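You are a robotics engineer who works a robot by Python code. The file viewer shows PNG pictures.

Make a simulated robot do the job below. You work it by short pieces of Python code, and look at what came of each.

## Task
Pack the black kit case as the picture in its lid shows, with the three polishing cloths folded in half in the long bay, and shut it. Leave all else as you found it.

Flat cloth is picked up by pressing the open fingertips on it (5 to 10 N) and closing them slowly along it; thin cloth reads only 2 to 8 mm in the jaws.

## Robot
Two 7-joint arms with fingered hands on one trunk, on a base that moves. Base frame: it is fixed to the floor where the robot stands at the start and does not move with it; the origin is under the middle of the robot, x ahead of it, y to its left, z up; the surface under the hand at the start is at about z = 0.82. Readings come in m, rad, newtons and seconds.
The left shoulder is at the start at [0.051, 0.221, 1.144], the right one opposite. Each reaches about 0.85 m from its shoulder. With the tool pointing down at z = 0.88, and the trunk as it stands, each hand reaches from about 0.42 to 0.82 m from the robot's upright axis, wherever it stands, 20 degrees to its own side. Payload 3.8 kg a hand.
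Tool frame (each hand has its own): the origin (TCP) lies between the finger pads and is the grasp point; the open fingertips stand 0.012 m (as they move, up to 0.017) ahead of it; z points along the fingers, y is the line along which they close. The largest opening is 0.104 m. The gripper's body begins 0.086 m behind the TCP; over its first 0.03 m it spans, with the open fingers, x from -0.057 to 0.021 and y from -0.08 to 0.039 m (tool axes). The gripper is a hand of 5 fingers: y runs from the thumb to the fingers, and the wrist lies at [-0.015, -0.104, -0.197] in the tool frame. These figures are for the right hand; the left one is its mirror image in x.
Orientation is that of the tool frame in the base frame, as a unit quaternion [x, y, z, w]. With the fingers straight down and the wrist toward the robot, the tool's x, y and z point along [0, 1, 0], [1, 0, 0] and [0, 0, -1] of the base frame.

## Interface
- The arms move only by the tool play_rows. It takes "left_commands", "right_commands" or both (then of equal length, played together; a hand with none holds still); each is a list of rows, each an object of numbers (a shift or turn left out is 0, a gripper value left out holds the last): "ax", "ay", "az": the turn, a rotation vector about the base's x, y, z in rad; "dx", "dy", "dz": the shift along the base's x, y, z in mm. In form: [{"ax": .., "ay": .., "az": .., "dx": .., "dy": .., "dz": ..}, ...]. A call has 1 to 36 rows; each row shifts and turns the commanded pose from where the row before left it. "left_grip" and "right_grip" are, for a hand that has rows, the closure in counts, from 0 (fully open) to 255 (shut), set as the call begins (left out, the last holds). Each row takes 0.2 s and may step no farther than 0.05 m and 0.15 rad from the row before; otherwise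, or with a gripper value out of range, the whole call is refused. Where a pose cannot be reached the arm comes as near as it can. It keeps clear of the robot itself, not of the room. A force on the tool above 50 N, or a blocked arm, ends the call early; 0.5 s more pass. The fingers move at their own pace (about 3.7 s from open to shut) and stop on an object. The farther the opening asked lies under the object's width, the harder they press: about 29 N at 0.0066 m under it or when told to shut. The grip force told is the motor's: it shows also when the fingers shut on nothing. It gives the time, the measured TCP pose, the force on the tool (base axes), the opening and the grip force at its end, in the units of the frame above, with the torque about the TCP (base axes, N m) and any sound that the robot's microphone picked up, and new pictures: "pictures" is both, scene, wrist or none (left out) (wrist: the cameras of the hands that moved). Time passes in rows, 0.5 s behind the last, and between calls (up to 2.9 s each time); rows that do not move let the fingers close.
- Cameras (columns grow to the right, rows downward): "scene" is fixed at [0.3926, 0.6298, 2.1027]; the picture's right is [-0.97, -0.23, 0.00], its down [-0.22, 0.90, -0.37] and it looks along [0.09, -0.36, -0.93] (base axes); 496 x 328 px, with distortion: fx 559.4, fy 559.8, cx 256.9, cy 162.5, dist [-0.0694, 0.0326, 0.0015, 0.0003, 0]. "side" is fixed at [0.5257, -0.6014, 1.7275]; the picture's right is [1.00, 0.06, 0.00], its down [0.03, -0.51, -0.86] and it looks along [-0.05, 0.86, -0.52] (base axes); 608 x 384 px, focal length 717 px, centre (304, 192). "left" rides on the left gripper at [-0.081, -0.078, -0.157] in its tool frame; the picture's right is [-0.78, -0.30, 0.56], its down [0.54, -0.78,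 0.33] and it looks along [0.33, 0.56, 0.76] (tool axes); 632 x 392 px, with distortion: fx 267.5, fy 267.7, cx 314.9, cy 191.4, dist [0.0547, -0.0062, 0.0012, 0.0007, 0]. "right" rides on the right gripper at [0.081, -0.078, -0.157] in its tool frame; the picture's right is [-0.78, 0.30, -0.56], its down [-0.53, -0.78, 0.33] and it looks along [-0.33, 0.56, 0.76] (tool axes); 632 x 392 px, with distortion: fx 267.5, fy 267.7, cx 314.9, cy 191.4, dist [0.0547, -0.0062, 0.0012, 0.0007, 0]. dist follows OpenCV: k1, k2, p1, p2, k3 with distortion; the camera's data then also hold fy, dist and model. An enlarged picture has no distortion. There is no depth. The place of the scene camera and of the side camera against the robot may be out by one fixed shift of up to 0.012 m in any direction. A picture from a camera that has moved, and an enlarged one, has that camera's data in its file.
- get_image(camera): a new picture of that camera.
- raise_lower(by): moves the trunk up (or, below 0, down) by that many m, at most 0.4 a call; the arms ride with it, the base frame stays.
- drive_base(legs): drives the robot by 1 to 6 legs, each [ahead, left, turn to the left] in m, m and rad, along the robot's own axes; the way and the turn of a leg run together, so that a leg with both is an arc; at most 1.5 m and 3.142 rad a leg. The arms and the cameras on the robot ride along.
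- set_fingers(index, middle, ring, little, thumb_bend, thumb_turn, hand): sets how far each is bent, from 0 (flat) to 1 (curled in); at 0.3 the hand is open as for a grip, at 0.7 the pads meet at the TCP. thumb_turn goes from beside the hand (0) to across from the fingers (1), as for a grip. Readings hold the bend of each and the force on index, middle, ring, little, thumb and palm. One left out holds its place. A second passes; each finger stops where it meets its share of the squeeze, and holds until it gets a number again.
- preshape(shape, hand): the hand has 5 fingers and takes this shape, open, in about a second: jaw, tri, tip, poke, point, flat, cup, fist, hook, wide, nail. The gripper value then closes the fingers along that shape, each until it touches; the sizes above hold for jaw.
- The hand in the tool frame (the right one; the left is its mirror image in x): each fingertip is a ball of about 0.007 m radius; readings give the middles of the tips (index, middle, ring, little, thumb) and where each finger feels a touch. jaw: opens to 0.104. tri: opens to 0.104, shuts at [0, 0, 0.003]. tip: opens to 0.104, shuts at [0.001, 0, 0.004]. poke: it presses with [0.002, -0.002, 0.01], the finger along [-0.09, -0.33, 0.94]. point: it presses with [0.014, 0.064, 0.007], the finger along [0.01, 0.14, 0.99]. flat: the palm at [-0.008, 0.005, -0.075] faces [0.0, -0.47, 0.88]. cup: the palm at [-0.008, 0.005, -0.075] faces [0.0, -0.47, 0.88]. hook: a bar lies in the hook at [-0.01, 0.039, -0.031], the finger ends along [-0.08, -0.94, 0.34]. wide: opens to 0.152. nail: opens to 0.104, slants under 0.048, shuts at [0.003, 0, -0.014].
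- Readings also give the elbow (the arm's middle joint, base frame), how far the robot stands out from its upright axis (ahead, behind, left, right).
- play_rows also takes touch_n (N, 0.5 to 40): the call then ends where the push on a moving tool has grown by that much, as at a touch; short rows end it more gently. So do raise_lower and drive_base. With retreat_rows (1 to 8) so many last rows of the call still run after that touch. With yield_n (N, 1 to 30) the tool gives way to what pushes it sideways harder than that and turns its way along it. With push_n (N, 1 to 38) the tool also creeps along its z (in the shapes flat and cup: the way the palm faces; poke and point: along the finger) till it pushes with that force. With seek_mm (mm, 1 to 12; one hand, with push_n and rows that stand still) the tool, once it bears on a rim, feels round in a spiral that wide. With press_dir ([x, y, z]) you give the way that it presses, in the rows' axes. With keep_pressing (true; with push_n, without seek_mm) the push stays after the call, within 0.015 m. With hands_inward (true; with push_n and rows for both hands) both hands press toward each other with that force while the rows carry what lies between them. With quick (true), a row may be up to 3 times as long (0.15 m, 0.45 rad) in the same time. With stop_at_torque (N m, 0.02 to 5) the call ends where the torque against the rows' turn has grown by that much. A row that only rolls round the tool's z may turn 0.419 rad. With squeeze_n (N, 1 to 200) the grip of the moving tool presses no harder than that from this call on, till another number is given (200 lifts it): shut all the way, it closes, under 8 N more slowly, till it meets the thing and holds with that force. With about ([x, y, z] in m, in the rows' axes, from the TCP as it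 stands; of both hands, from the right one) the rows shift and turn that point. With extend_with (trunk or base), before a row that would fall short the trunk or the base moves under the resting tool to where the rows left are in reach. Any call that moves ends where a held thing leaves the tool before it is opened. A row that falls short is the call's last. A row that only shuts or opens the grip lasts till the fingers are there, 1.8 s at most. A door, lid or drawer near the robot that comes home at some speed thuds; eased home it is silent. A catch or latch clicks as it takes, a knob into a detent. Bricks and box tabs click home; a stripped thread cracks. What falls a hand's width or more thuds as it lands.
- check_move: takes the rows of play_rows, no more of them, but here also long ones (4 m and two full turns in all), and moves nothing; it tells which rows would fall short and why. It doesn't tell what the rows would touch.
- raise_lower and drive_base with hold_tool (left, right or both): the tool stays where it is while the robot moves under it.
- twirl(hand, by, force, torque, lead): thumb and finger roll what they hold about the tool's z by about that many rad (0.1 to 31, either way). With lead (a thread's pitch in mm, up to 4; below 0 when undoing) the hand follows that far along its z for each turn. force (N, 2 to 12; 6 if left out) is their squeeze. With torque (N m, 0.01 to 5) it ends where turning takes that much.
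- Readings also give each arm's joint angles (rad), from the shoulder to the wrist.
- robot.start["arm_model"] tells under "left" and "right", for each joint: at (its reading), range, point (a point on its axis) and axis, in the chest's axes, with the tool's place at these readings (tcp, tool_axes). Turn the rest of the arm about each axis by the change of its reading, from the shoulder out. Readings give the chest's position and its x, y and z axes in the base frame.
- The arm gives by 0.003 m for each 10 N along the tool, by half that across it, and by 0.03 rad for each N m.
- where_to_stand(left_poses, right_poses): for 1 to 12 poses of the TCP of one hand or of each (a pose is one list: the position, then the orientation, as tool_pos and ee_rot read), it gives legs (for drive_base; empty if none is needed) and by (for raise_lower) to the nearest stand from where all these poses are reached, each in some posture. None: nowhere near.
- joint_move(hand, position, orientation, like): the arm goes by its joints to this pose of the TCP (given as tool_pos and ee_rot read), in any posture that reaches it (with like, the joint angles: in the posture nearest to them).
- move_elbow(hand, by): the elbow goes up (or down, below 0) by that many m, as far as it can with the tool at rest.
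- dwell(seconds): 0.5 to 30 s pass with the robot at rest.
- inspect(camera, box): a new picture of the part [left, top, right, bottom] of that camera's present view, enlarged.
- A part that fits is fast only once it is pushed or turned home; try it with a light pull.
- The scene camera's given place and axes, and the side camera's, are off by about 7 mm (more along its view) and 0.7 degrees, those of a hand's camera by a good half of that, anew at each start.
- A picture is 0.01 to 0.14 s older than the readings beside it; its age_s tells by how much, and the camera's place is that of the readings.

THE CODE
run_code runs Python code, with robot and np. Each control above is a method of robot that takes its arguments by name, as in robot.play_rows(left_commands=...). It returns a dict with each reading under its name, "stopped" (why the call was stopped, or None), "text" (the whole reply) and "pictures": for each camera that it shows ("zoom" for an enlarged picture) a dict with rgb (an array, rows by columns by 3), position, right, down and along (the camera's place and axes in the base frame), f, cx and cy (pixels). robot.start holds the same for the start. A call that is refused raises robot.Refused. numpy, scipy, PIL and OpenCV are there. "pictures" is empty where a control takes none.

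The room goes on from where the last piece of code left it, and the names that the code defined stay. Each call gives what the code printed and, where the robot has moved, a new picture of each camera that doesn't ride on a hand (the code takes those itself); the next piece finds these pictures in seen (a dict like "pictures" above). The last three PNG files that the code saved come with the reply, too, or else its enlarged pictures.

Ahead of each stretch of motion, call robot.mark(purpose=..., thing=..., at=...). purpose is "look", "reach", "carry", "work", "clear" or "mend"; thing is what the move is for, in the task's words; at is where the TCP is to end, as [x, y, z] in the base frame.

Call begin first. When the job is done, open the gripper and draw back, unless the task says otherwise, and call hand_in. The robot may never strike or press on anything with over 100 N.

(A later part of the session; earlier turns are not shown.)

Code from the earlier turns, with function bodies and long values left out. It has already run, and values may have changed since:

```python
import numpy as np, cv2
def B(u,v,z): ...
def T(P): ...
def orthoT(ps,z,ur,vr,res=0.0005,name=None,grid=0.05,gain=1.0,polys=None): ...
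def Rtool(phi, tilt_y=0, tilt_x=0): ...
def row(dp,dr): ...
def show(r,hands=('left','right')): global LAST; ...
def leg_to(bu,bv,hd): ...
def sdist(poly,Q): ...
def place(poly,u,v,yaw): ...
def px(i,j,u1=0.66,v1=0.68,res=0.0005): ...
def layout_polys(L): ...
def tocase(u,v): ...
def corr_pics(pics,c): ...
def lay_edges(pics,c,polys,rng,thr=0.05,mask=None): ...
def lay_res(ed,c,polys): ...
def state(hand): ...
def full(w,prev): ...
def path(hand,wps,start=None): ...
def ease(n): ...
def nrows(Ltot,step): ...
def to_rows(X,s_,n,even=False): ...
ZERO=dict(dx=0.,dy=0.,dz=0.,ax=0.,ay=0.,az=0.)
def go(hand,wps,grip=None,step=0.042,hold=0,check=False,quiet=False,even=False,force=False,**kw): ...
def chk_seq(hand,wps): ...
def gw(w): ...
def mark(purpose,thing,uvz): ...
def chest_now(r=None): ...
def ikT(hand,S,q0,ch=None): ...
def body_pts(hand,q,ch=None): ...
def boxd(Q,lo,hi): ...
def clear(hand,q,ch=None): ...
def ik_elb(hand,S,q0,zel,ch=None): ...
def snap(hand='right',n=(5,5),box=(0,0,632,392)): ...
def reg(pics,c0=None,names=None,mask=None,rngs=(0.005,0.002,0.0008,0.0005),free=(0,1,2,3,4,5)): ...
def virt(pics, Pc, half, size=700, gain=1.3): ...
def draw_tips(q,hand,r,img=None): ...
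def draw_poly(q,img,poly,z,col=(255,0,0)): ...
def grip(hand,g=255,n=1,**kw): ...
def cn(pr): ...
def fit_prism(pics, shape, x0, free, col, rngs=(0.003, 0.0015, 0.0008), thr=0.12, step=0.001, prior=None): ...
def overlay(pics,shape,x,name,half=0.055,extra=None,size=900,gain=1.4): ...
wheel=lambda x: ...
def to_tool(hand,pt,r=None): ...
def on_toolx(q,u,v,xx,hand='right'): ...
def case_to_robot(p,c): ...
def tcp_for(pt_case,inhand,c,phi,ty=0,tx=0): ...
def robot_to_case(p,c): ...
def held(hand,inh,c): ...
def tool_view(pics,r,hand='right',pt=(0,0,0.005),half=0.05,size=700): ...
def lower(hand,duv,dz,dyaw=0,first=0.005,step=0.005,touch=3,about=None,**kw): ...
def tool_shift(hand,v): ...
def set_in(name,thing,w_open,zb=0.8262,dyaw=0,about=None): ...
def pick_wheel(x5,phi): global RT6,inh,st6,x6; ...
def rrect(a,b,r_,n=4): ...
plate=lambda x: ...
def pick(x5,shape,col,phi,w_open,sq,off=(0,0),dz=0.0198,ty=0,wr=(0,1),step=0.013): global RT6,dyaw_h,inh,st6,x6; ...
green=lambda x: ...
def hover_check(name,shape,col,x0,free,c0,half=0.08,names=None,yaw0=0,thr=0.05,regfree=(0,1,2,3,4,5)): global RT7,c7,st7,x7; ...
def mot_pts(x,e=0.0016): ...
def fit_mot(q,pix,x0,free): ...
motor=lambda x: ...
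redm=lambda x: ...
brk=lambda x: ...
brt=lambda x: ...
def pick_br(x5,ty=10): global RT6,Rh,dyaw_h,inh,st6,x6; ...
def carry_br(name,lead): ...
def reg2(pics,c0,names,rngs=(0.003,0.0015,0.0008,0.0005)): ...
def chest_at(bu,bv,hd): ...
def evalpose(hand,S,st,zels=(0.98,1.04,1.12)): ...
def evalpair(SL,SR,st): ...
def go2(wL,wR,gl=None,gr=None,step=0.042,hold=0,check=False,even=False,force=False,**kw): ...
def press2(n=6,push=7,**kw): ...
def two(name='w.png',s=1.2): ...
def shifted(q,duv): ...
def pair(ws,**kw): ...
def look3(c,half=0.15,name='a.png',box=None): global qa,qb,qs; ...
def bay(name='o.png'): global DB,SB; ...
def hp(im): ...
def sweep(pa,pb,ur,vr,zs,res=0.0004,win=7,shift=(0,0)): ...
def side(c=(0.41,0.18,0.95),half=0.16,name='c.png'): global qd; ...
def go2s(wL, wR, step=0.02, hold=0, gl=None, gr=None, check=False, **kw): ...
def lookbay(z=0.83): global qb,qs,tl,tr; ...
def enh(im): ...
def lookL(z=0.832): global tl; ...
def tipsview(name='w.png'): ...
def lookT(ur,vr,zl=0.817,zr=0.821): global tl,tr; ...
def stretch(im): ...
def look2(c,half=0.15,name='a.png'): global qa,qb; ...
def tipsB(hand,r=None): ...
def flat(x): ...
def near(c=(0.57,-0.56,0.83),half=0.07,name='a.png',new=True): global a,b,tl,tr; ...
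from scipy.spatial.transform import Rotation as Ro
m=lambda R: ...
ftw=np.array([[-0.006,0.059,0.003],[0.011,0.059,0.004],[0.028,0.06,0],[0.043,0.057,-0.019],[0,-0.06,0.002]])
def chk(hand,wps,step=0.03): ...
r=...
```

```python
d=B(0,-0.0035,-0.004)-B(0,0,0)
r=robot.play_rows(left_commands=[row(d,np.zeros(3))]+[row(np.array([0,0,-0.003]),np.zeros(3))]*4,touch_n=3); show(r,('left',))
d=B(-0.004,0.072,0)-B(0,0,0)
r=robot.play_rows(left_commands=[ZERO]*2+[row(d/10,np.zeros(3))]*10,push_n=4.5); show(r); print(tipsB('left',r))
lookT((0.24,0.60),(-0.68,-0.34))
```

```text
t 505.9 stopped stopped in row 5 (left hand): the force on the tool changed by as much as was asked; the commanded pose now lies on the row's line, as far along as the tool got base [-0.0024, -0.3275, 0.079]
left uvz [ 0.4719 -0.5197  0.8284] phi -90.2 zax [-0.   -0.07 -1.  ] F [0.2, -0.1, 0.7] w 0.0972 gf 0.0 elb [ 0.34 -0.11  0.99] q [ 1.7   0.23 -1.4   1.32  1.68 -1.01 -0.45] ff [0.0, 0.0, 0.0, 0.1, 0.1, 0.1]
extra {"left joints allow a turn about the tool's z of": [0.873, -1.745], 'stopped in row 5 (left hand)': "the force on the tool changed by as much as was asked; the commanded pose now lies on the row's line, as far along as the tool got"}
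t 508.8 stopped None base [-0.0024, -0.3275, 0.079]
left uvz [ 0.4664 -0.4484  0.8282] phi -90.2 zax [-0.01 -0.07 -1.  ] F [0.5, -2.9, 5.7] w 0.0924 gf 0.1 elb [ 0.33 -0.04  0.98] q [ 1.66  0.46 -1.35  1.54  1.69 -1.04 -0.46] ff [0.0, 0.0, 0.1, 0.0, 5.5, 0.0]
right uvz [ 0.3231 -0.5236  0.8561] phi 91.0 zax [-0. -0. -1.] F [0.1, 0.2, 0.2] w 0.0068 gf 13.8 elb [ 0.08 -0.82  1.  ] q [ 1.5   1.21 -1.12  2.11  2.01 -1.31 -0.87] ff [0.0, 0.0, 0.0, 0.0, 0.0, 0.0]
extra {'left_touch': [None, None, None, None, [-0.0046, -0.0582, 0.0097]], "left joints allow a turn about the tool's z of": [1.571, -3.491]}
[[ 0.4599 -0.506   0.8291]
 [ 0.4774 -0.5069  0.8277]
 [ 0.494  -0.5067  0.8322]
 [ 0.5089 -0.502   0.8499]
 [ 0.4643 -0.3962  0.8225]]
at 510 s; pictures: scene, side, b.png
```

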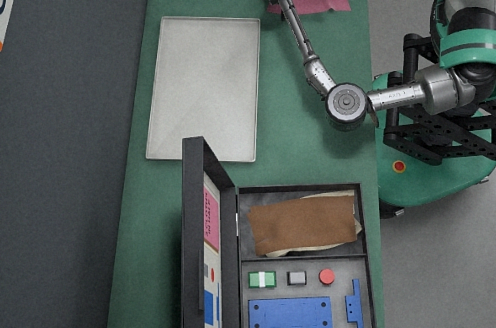

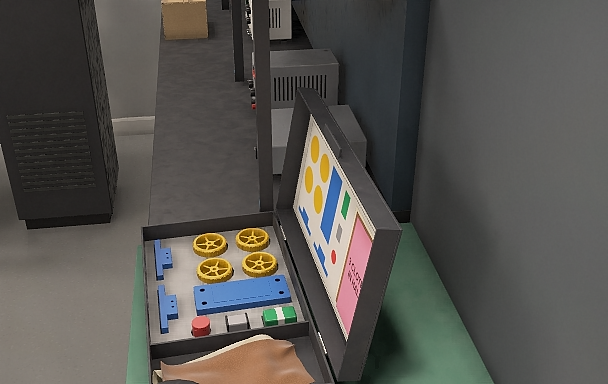

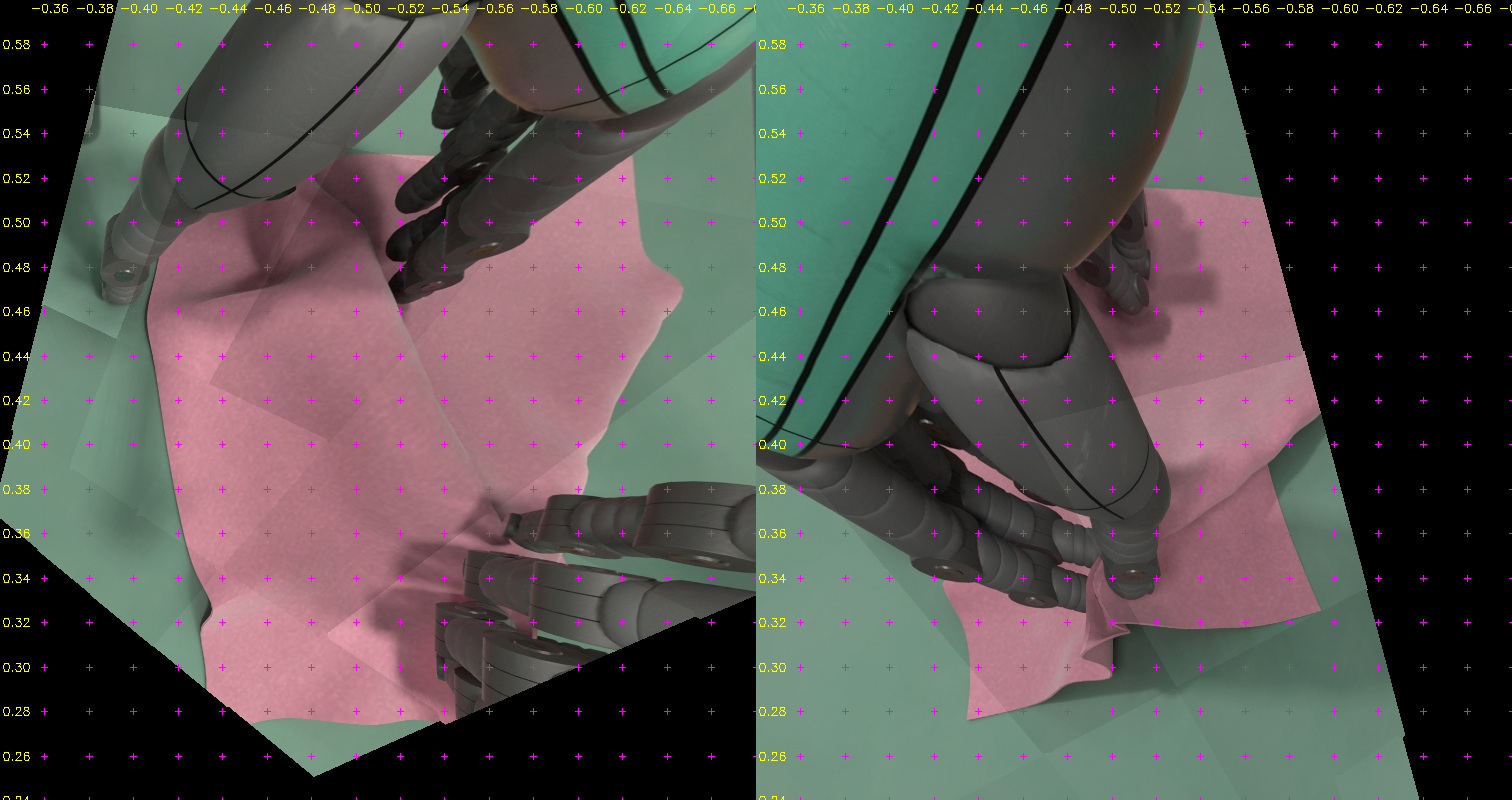

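```python
mark('reach','pink polishing cloth',(0.508,-0.495,0.83))
r=go('left',[(0.468,-0.448,0.842,-90,0,-3),(0.485,-0.462,0.866,-90,0,-1),(0.508,-0.487,0.868,-90,0,0)],grip=gw(0.066),step=0.012)
lookT((0.40,0.60),(-0.68,-0.34))
near(c=(0.51,-0.48,0.825),half=0.10)
```

```text
t 512.1 stopped None base [-0.0024, -0.3275, 0.079]
left uvz [ 0.5093 -0.486   0.8659] phi -90.1 zax [-0.   -0.01 -1.  ] F [0.3, -0.3, 0.2] w 0.0662 gf 0.1 elb [ 0.34 -0.11  1.01] q [ 1.76  0.22 -1.32  1.19  1.72 -1.18 -0.54] ff [0.0, 0.1, 0.0, 0.1, 0.0, 0.0]
extra {"left joints allow a turn about the tool's z of": [0.698, -2.618]}
at 512 s; pictures: scene, side, b.png, a.png
```

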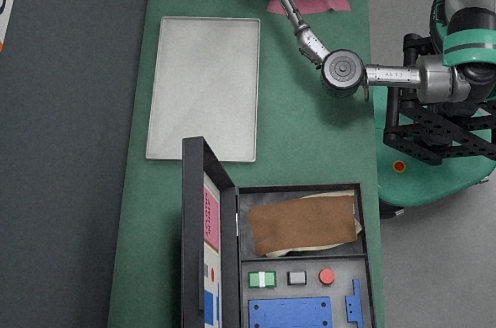

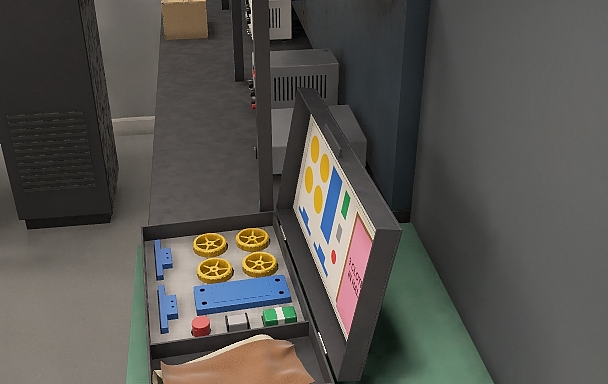

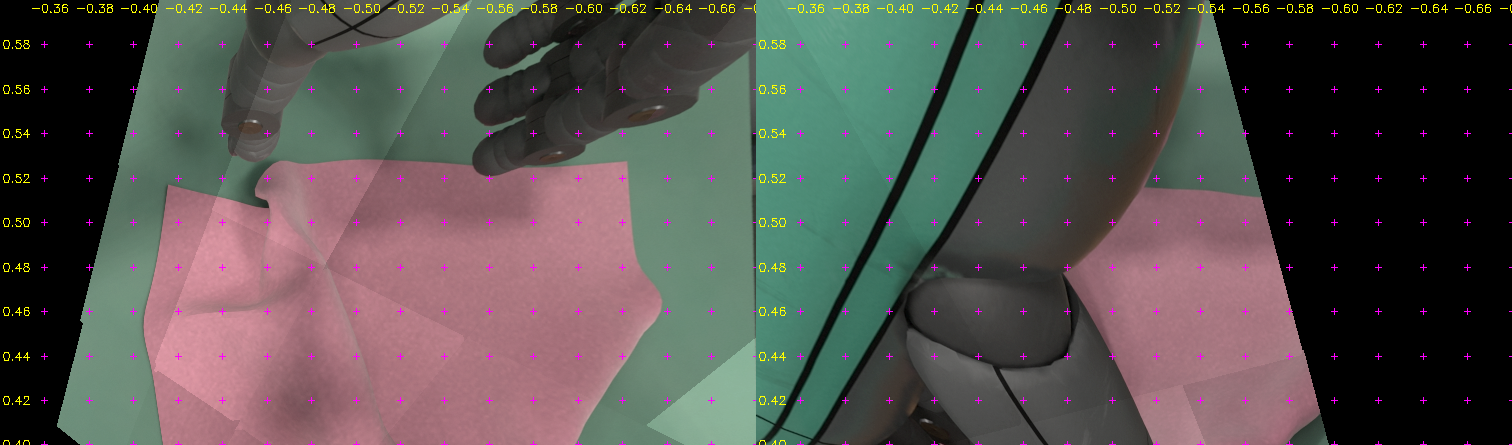

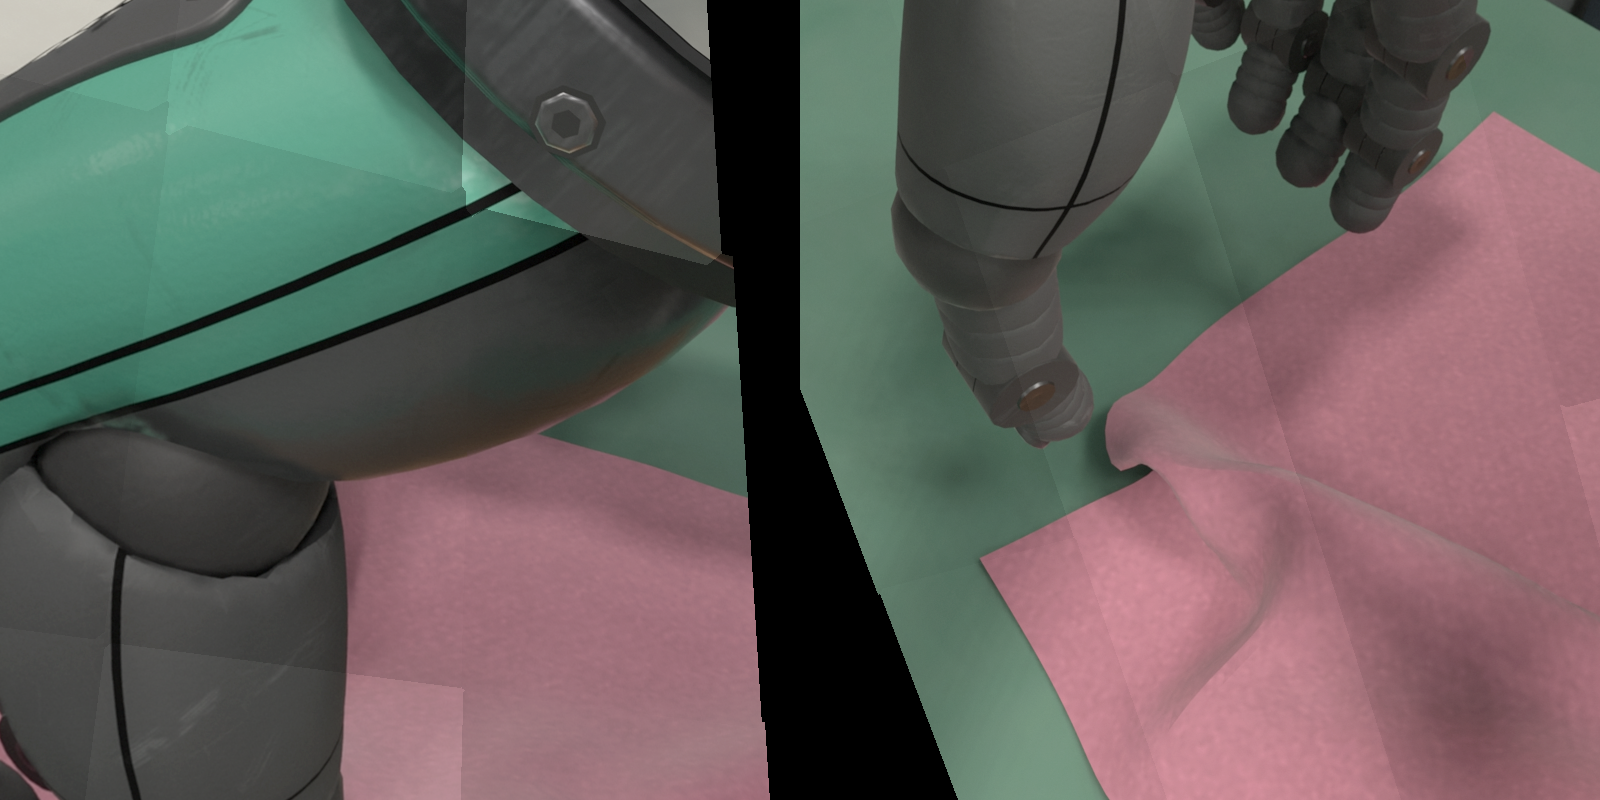

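```python
r=go('left',[(0.508,-0.492,0.853,-90,0,2),(0.507,-0.4955,0.842,-90,0,3.5),(0.507,-0.4955,0.836,-90,0,3.5)],grip=gw(0.045),step=0.007,hold=1)
print(tipsB('left',r))
r=robot.play_rows(left_commands=[row(np.array([0,0,-0.003]),np.zeros(3))]*4,touch_n=3); show(r,('left',)); print(tipsB('left',r))
near(c=(0.51,-0.49,0.825),half=0.07)
```

```text
t 513.9 stopped None base [-0.0024, -0.3275, 0.079]
left uvz [ 0.5073 -0.4949  0.8359] phi -89.8 zax [ 0.    0.06 -1.  ] F [0.0, -0.2, 0.5] w 0.0442 gf 0.1 elb [ 0.34 -0.13  1.01] q [ 1.76  0.16 -1.39  1.13  1.69 -1.16 -0.53] ff [0.0, 0.1, 0.0, 0.0, 0.0, 0.0]
extra {"left joints allow a turn about the tool's z of": [0.524, -2.443]}
[[ 0.5015 -0.5231  0.8293]
 [ 0.5182 -0.5233  0.8299]
 [ 0.5342 -0.5249  0.8342]
 [ 0.5497 -0.5276  0.8459]
 [ 0.5073 -0.4641  0.8352]]
t 515.2 stopped stopped in row 4 (left hand): the force on the tool changed by as much as was asked; the commanded pose now lies on the row's line, as far along as the tool got base [-0.0024, -0.3275, 0.079]
left uvz [ 0.507  -0.4955  0.8294] phi -89.8 zax [ 0.    0.06 -1.  ] F [0.1, -0.3, 0.5] w 0.0442 gf 0.1 elb [ 0.34 -0.13  1.01] q [ 1.74  0.16 -1.39  1.13  1.68 -1.16 -0.53] ff [0.1, 0.0, 0.0, 0.1, 0.0, 0.0]
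extra {"left joints allow a turn about the tool's z of": [0.524, -2.443], 'stopped in row 4 (left hand)': "the force on the tool changed by as much as was asked; the commanded pose now lies on the row's line, as far along as the tool got"}
[[ 0.5011 -0.5237  0.8228]
 [ 0.5178 -0.524   0.8234]
 [ 0.5338 -0.5255  0.8277]
 [ 0.5493 -0.5283  0.8394]
 [ 0.507  -0.4647  0.8287]]
at 515 s; pictures: scene, side, a.png
```

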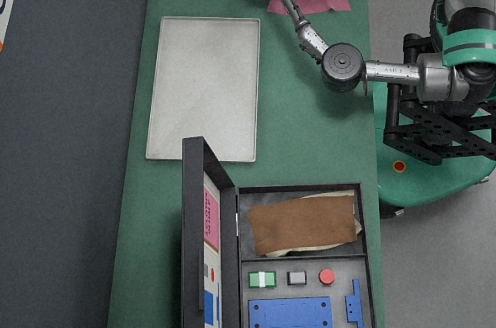

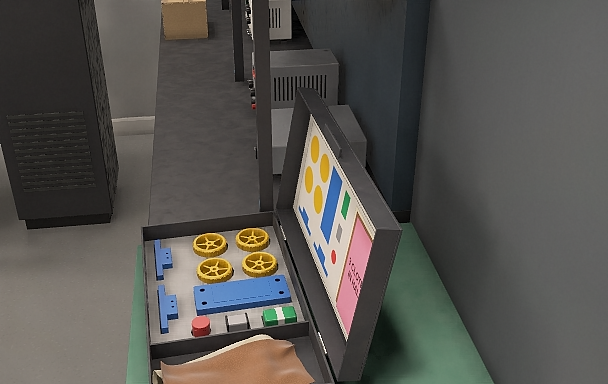

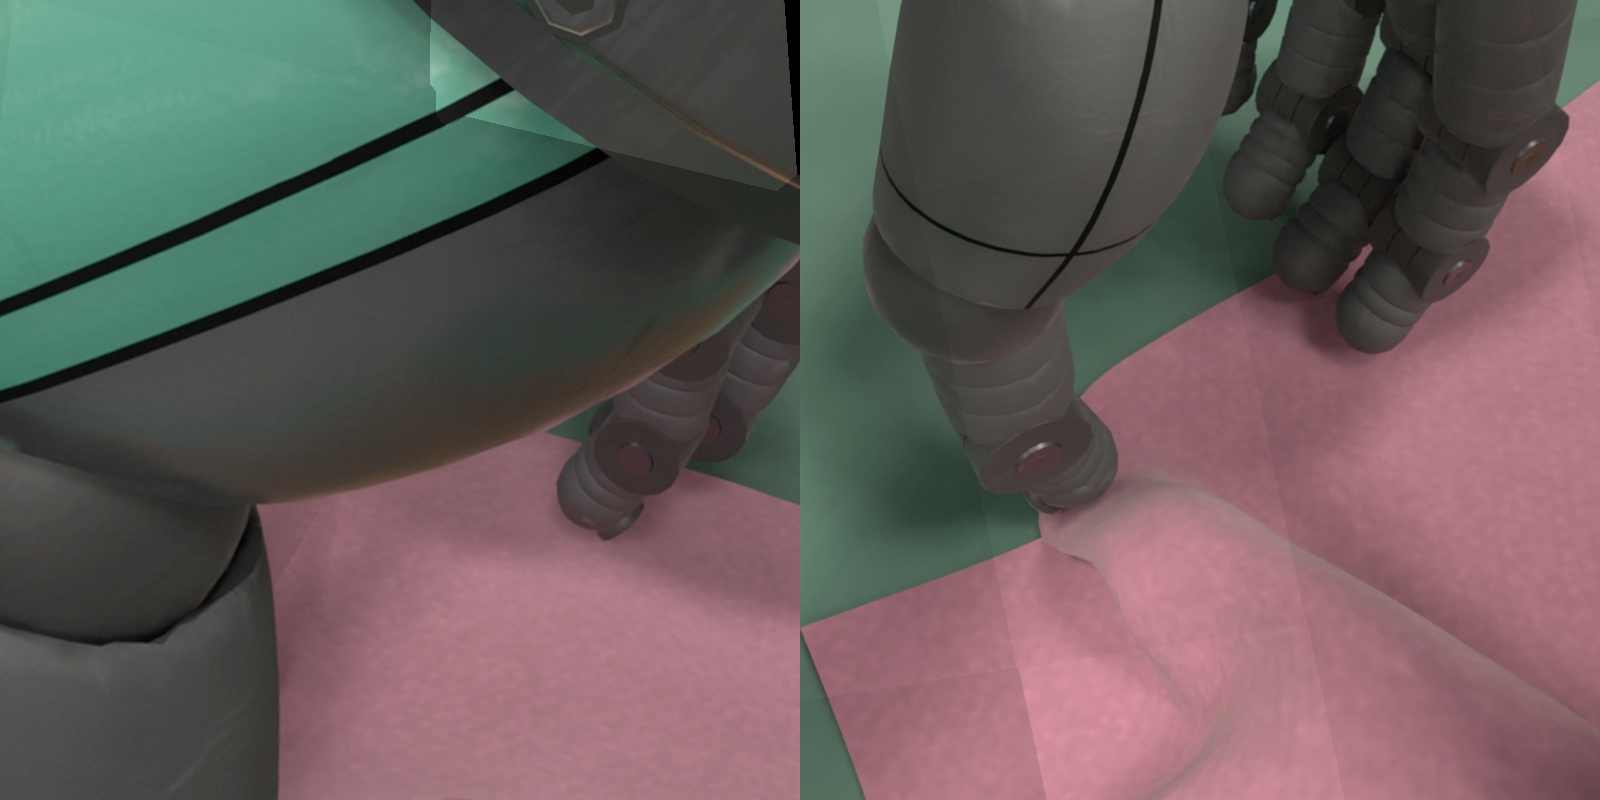

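```python
rv=Ro.from_matrix(m(Rtool(-90,0,2))@m(Rtool(-90,0,3.5)).T).as_rotvec()
r=robot.play_rows(left_commands=[row(np.zeros(3),rv)]+[ZERO]*2,push_n=6.5); show(r,('left',)); print(tipsB('left',r))
d=B(0,0.012,0)-B(0,0,0)
r=robot.play_rows(left_commands=[ZERO]+[row(d/6,np.zeros(3))]*6+[ZERO]*5,left_grip=255,push_n=6.5,squeeze_n=14); show(r,('left',)); print(tipsB('left',r))
lookT((0.40,0.60),(-0.68,-0.34))
near(c=(0.51,-0.485,0.825),half=0.07)
```

```text
t 516.4 stopped None base [-0.0024, -0.3275, 0.079]
left uvz [ 0.5071 -0.4958  0.8279] phi -89.8 zax [ 0.    0.03 -1.  ] F [-0.1, -0.2, 5.9] w 0.0444 gf 0.1 elb [ 0.34 -0.12  1.  ] q [ 1.73  0.18 -1.38  1.15  1.68 -1.13 -0.54] ff [0.0, 0.0, 0.0, 0.0, 0.0, 0.0]
extra {'left_mean force': [-0.44, -0.12, 5.24], 'right_mean force': [0.29, 0.0, 0.25], "left joints allow a turn about the tool's z of": [0.524, -2.443]}
[[ 0.5013 -0.5241  0.8221]
 [ 0.518  -0.5244  0.8227]
 [ 0.534  -0.5258  0.8271]
 [ 0.5495 -0.5282  0.8389]
 [ 0.5071 -0.465   0.8263]]
t 521.3 stopped None base [-0.0024, -0.3275, 0.079]
left uvz [ 0.5066 -0.4855  0.8277] phi -89.8 zax [ 0.    0.03 -1.  ] F [0.4, -3.6, 6.8] w 0.0 gf 14.5 elb [ 0.34 -0.11  1.  ] q [ 1.71  0.22 -1.37  1.19  1.68 -1.13 -0.54] ff [0.1, 0.0, 0.0, 0.0, 0.0, 0.0]
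extra {'left_mean force': [0.57, -3.81, 6.49], 'right_mean force': [0.29, 0.04, 0.23], "left joints allow a turn about the tool's z of": [0.698, -2.618]}
[[ 0.5004 -0.5086  0.8236]
 [ 0.5166 -0.4806  0.8263]
 [ 0.534  -0.4896  0.8272]
 [ 0.5486 -0.4919  0.8399]
 [ 0.5045 -0.4945  0.8274]]
at 521 s; pictures: scene, side, b.png, a.png
```

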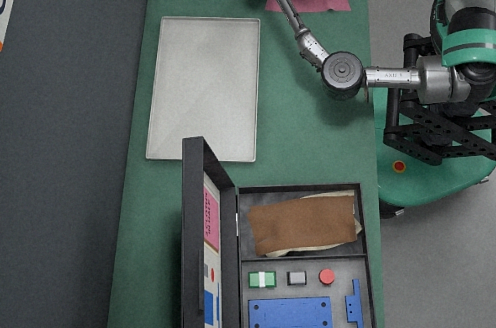

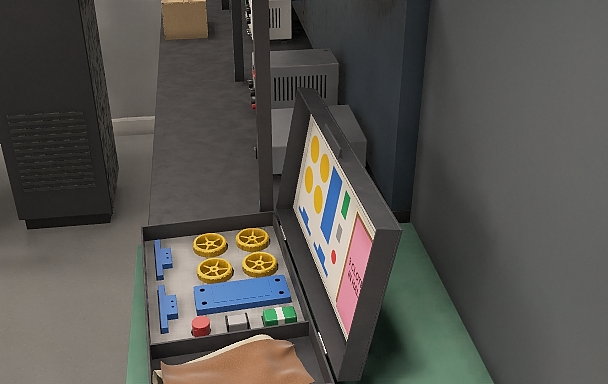

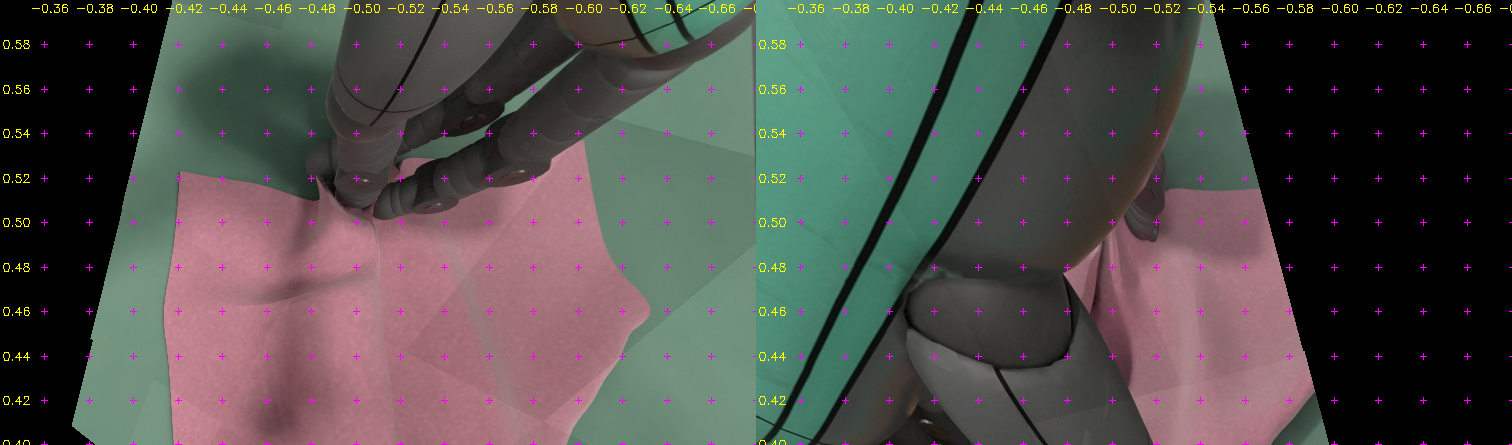

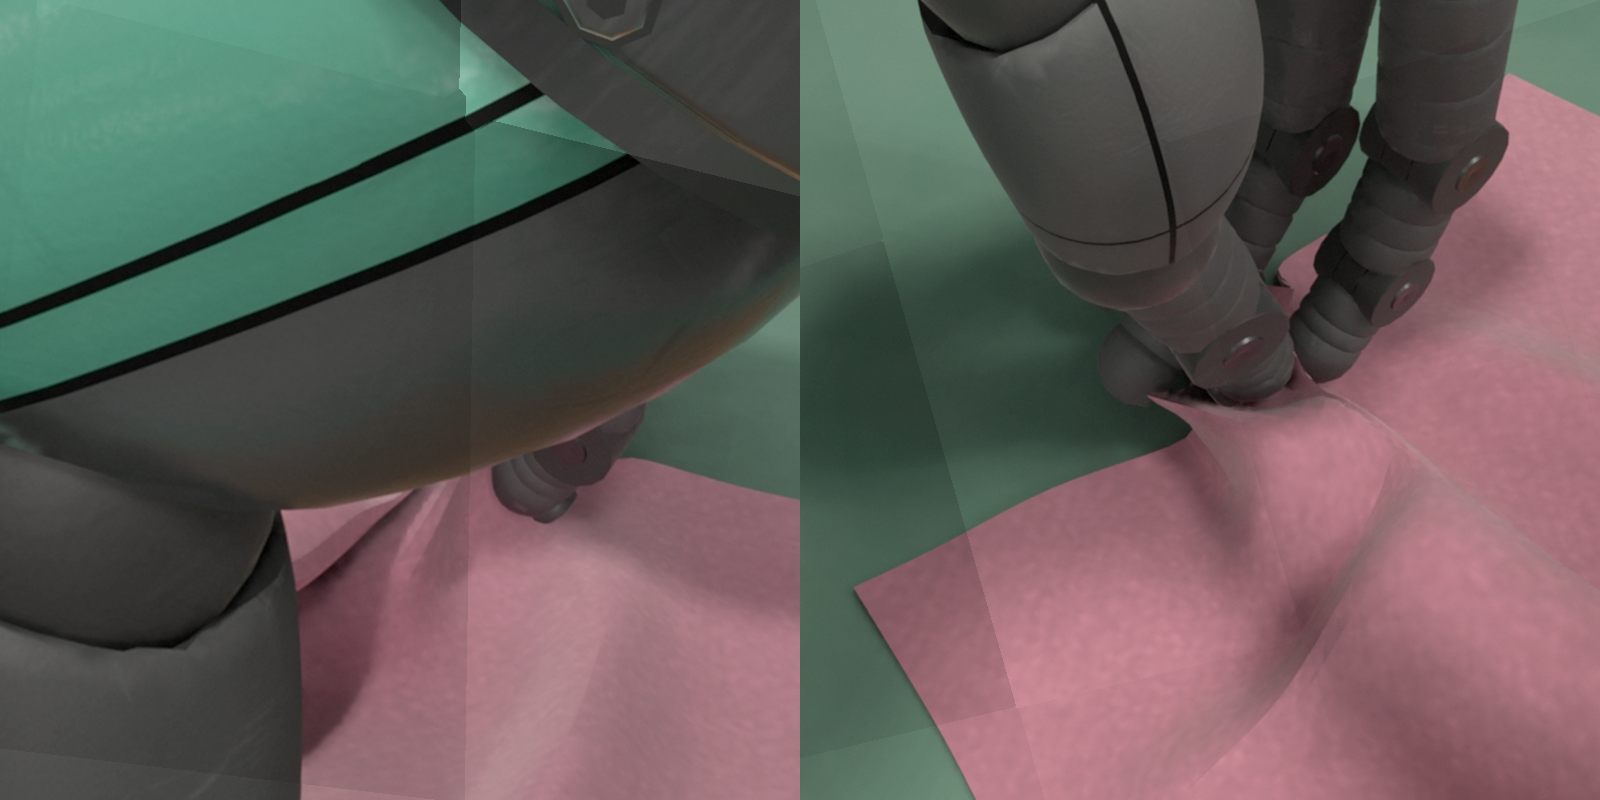

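```python
mark('carry','pink polishing cloth',(0.508,-0.487,0.858))
r=go('left',[(0.507,-0.486,0.836,-90,0,1),(0.508,-0.487,0.858,-90,0,0)],step=0.008)
print(tipsB('left',r))
lookT((0.40,0.60),(-0.68,-0.34))
near(c=(0.51,-0.495,0.845),half=0.07)
```

```text
t 522.6 stopped None base [-0.0024, -0.3275, 0.079]
left uvz [ 0.5086 -0.4841  0.8546] phi -89.8 zax [ 0.    0.01 -1.  ] F [0.1, -0.2, -0.1] w 0.0 gf 13.9 elb [ 0.34 -0.11  1.01] q [ 1.74  0.22 -1.33  1.2   1.7  -1.17 -0.53] ff [0.1, 0.0, 0.1, 0.0, 0.0, 0.0]
extra {"left joints allow a turn about the tool's z of": [0.698, -2.618]}
[[ 0.5024 -0.5057  0.8499]
 [ 0.5191 -0.4787  0.853 ]
 [ 0.536  -0.4882  0.8541]
 [ 0.5506 -0.4902  0.8668]
 [ 0.5065 -0.4931  0.8545]]
at 523 s; pictures: scene, side, b.png, a.png
```

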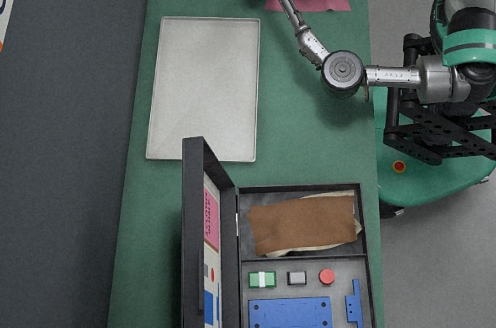

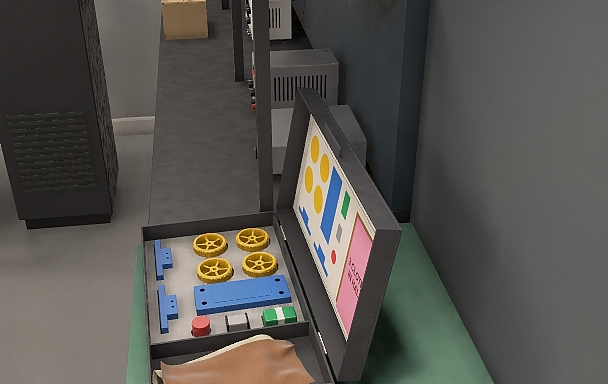

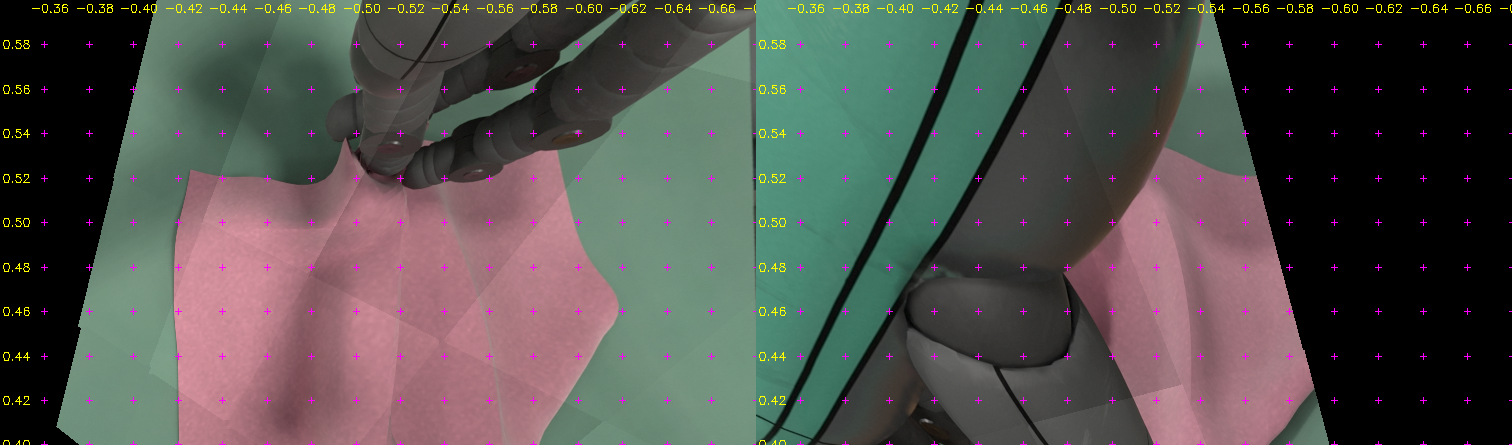

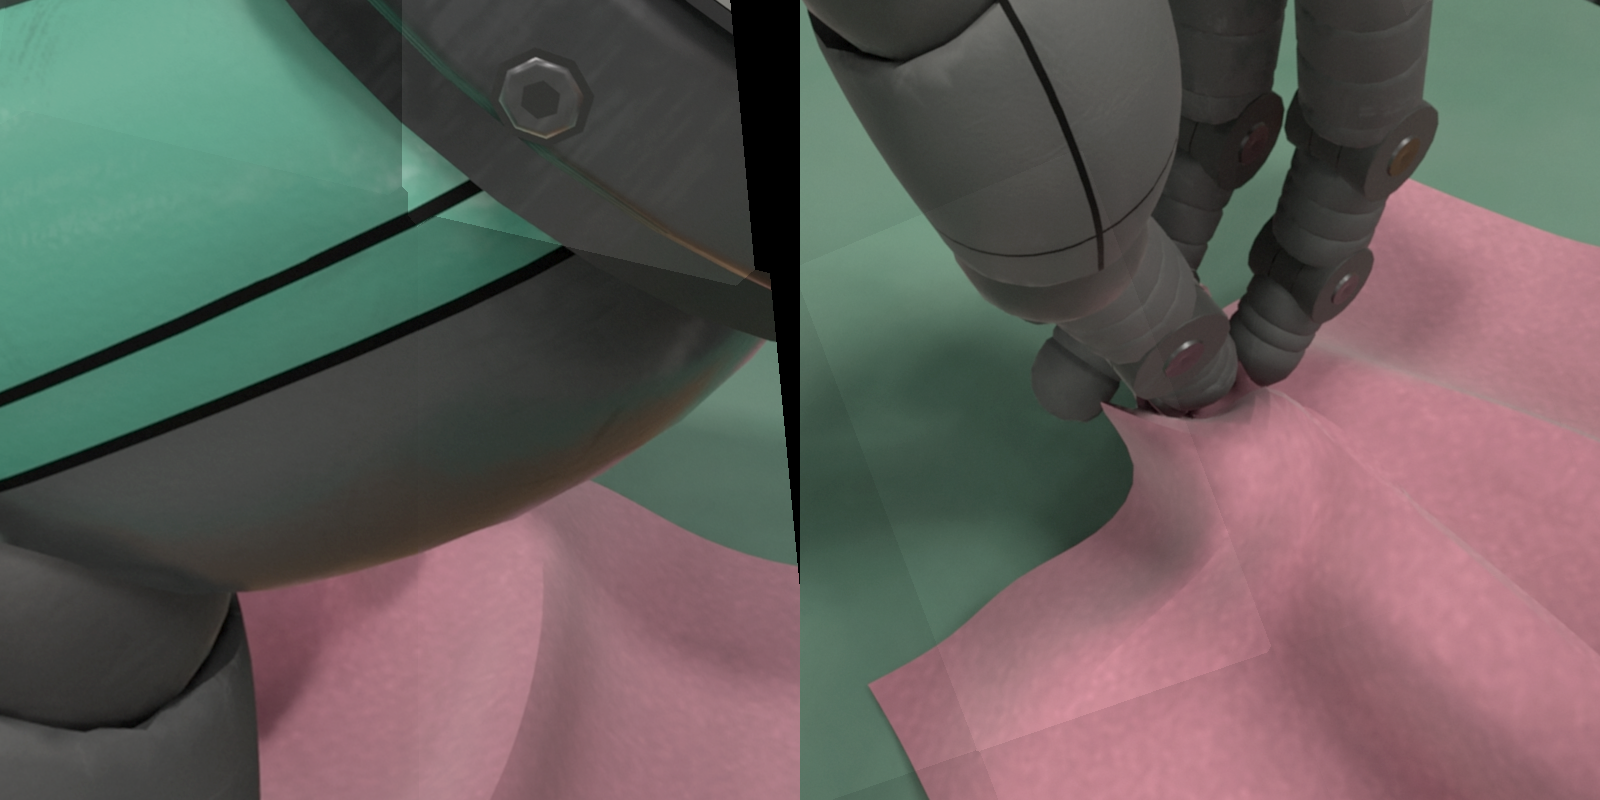

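```python
mark('carry','pink polishing cloth',(0.415,-0.49,0.96))
r=go2s([(0.510,-0.485,0.875,-90,1,0),(0.514,-0.483,0.92,-90,6,0),(0.516,-0.478,0.96,-90,10,0)],
       [(0.322,-0.519,0.876,91,0,0),(0.319,-0.508,0.92,90,0,0),(0.318,-0.499,0.96,90,0,0)],step=0.014)
print(tipsB('left',r))
two('w.png')
near(c=(0.42,-0.495,0.90),half=0.16)
```

```text
rows 10 spacing 0.1891..0.1991
t 524.9 stopped None base [-0.0024, -0.3275, 0.079]
left uvz [ 0.5157 -0.4784  0.9596] phi -90.4 zax [ 0.17 -0.   -0.99] F [-0.9, -0.2, 0.0] w 0.0 gf 13.8 elb [ 0.34 -0.1   1.06] q [ 1.91  0.25 -1.28  1.27  1.66 -1.23 -0.49] ff [0.1, 0.1, 0.0, 0.0, 0.1, 0.0]
right uvz [ 0.3184 -0.4989  0.9601] phi 90.2 zax [-0. -0. -1.] F [1.5, 0.3, 0.1] w 0.0068 gf 13.7 elb [ 0.12 -0.81  1.02] q [ 1.69  1.08 -0.99  2.08  2.12 -1.47 -0.64] ff [0.1, 0.1, 0.0, 0.0, 0.1, 0.0]
extra {"left joints allow a turn about the tool's z of": [0.873, -2.094], "right joints allow a turn about the tool's z of": [3.84, -2.443]}
[[ 0.5102 -0.4999  0.9542]
 [ 0.5265 -0.473   0.9597]
 [ 0.5428 -0.4827  0.9637]
 [ 0.555  -0.4847  0.9787]
 [ 0.5136 -0.4874  0.9592]]
at 526 s; pictures: scene, side, w.png, a.png
```

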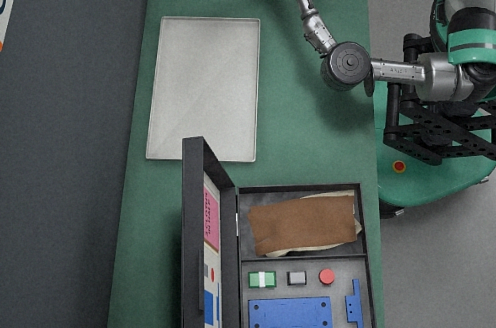

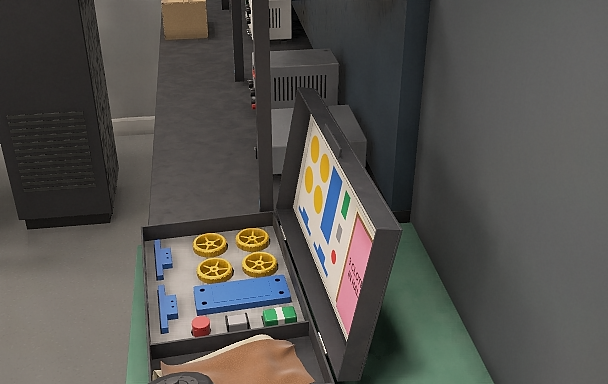

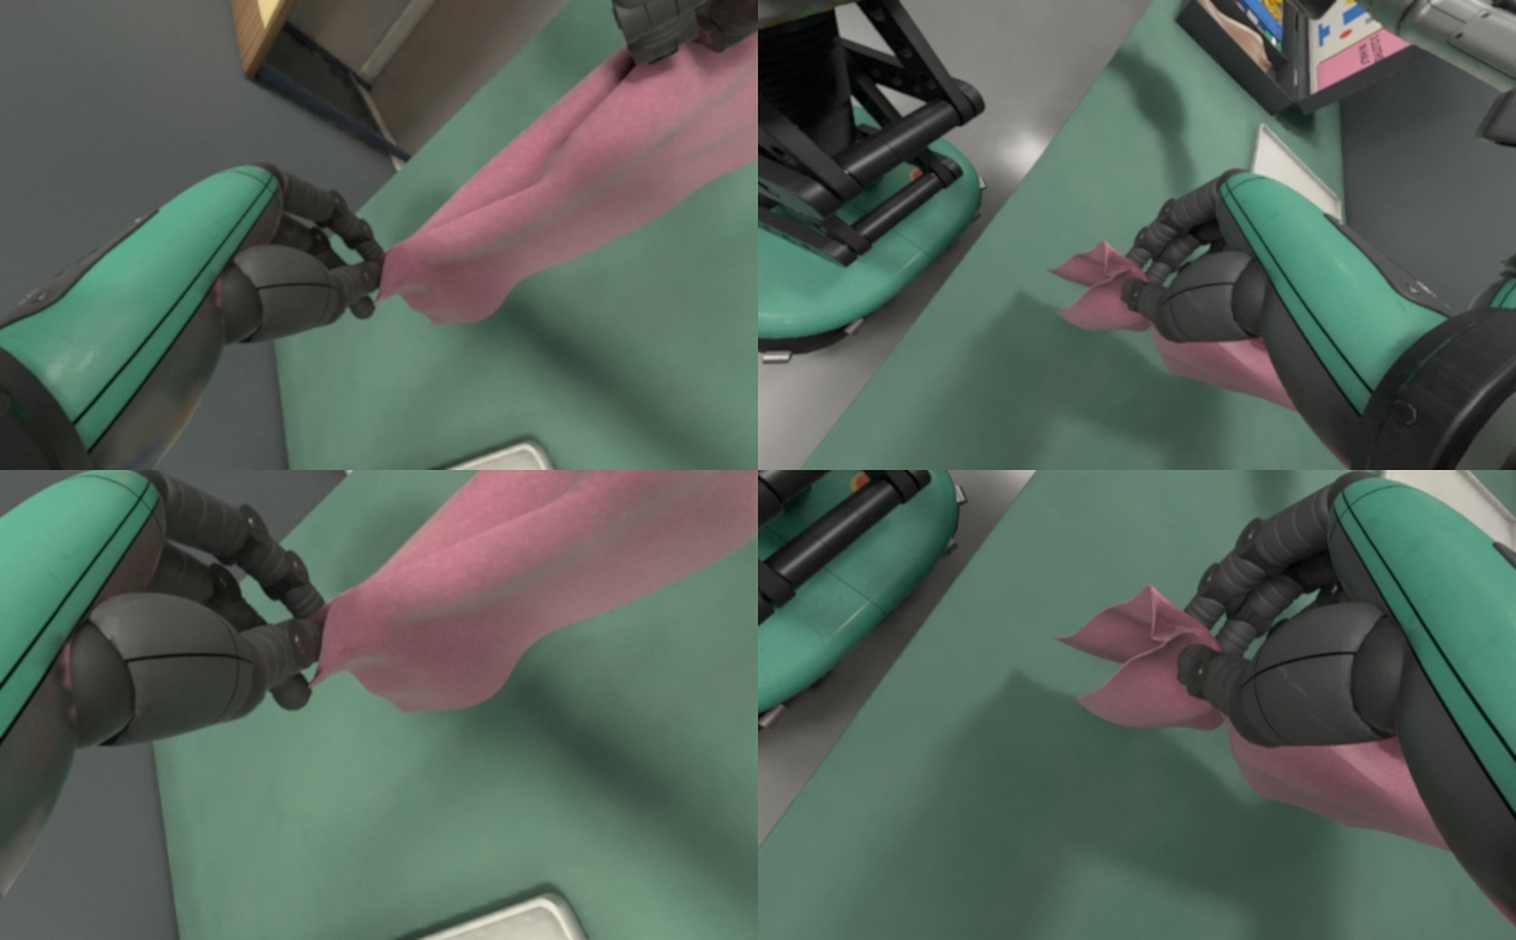

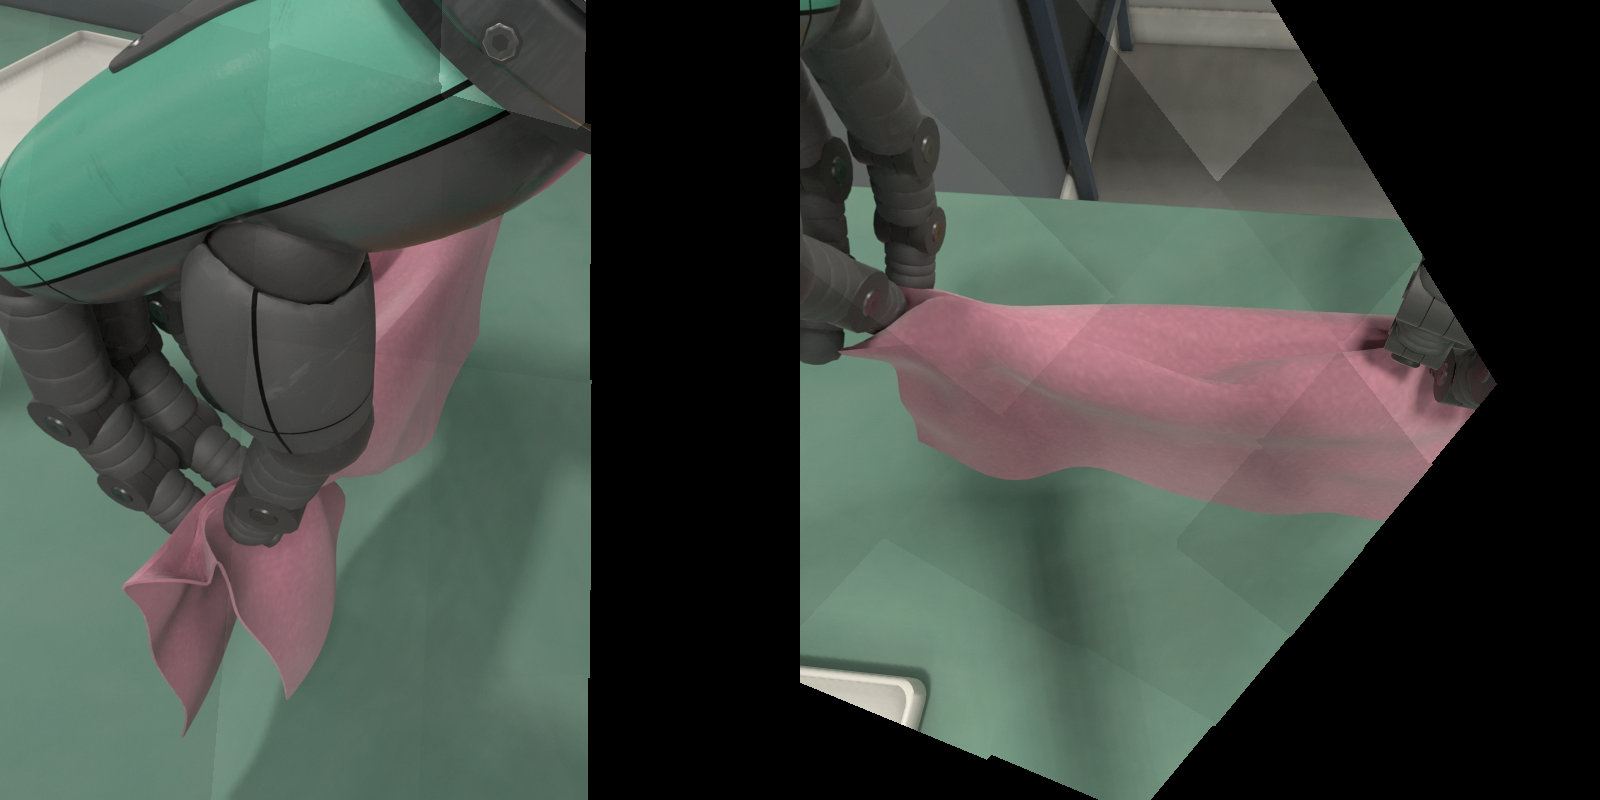

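```python
mark('carry','pink polishing cloth',(0.412,0.04,0.955))
leg=leg_to(-0.1,0.03,-7.5); print(leg)
r=robot.drive_base(legs=[leg] if np.ndim(leg)==1 else leg); show(r)
two('w.png')
```

```text
[-0.0748933952761514, 0.3430100960516237, -0.0004601836602551451]
t 529.0 stopped None base [-0.0979, 0.0136, 0.078]
left uvz [ 0.4865 -0.1269  0.9595] phi -90.4 zax [ 0.17 -0.   -0.99] F [-0.6, -0.1, -0.3] w 0.0 gf 13.9 elb [0.31 0.25 1.06] q [ 1.91  0.25 -1.28  1.27  1.67 -1.23 -0.49] ff [0.1, 0.0, 0.0, 0.0, 0.0, 0.0]
right uvz [ 0.2888 -0.1476  0.9599] phi 90.2 zax [-0. -0. -1.] F [1.1, 0.2, -0.1] w 0.0068 gf 14.3 elb [ 0.09 -0.46  1.02] q [ 1.69  1.08 -0.99  2.08  2.12 -1.47 -0.64] ff [0.1, 0.1, 0.0, 0.0, 0.0, 0.0]
at 529 s; pictures: scene, side, w.png
```

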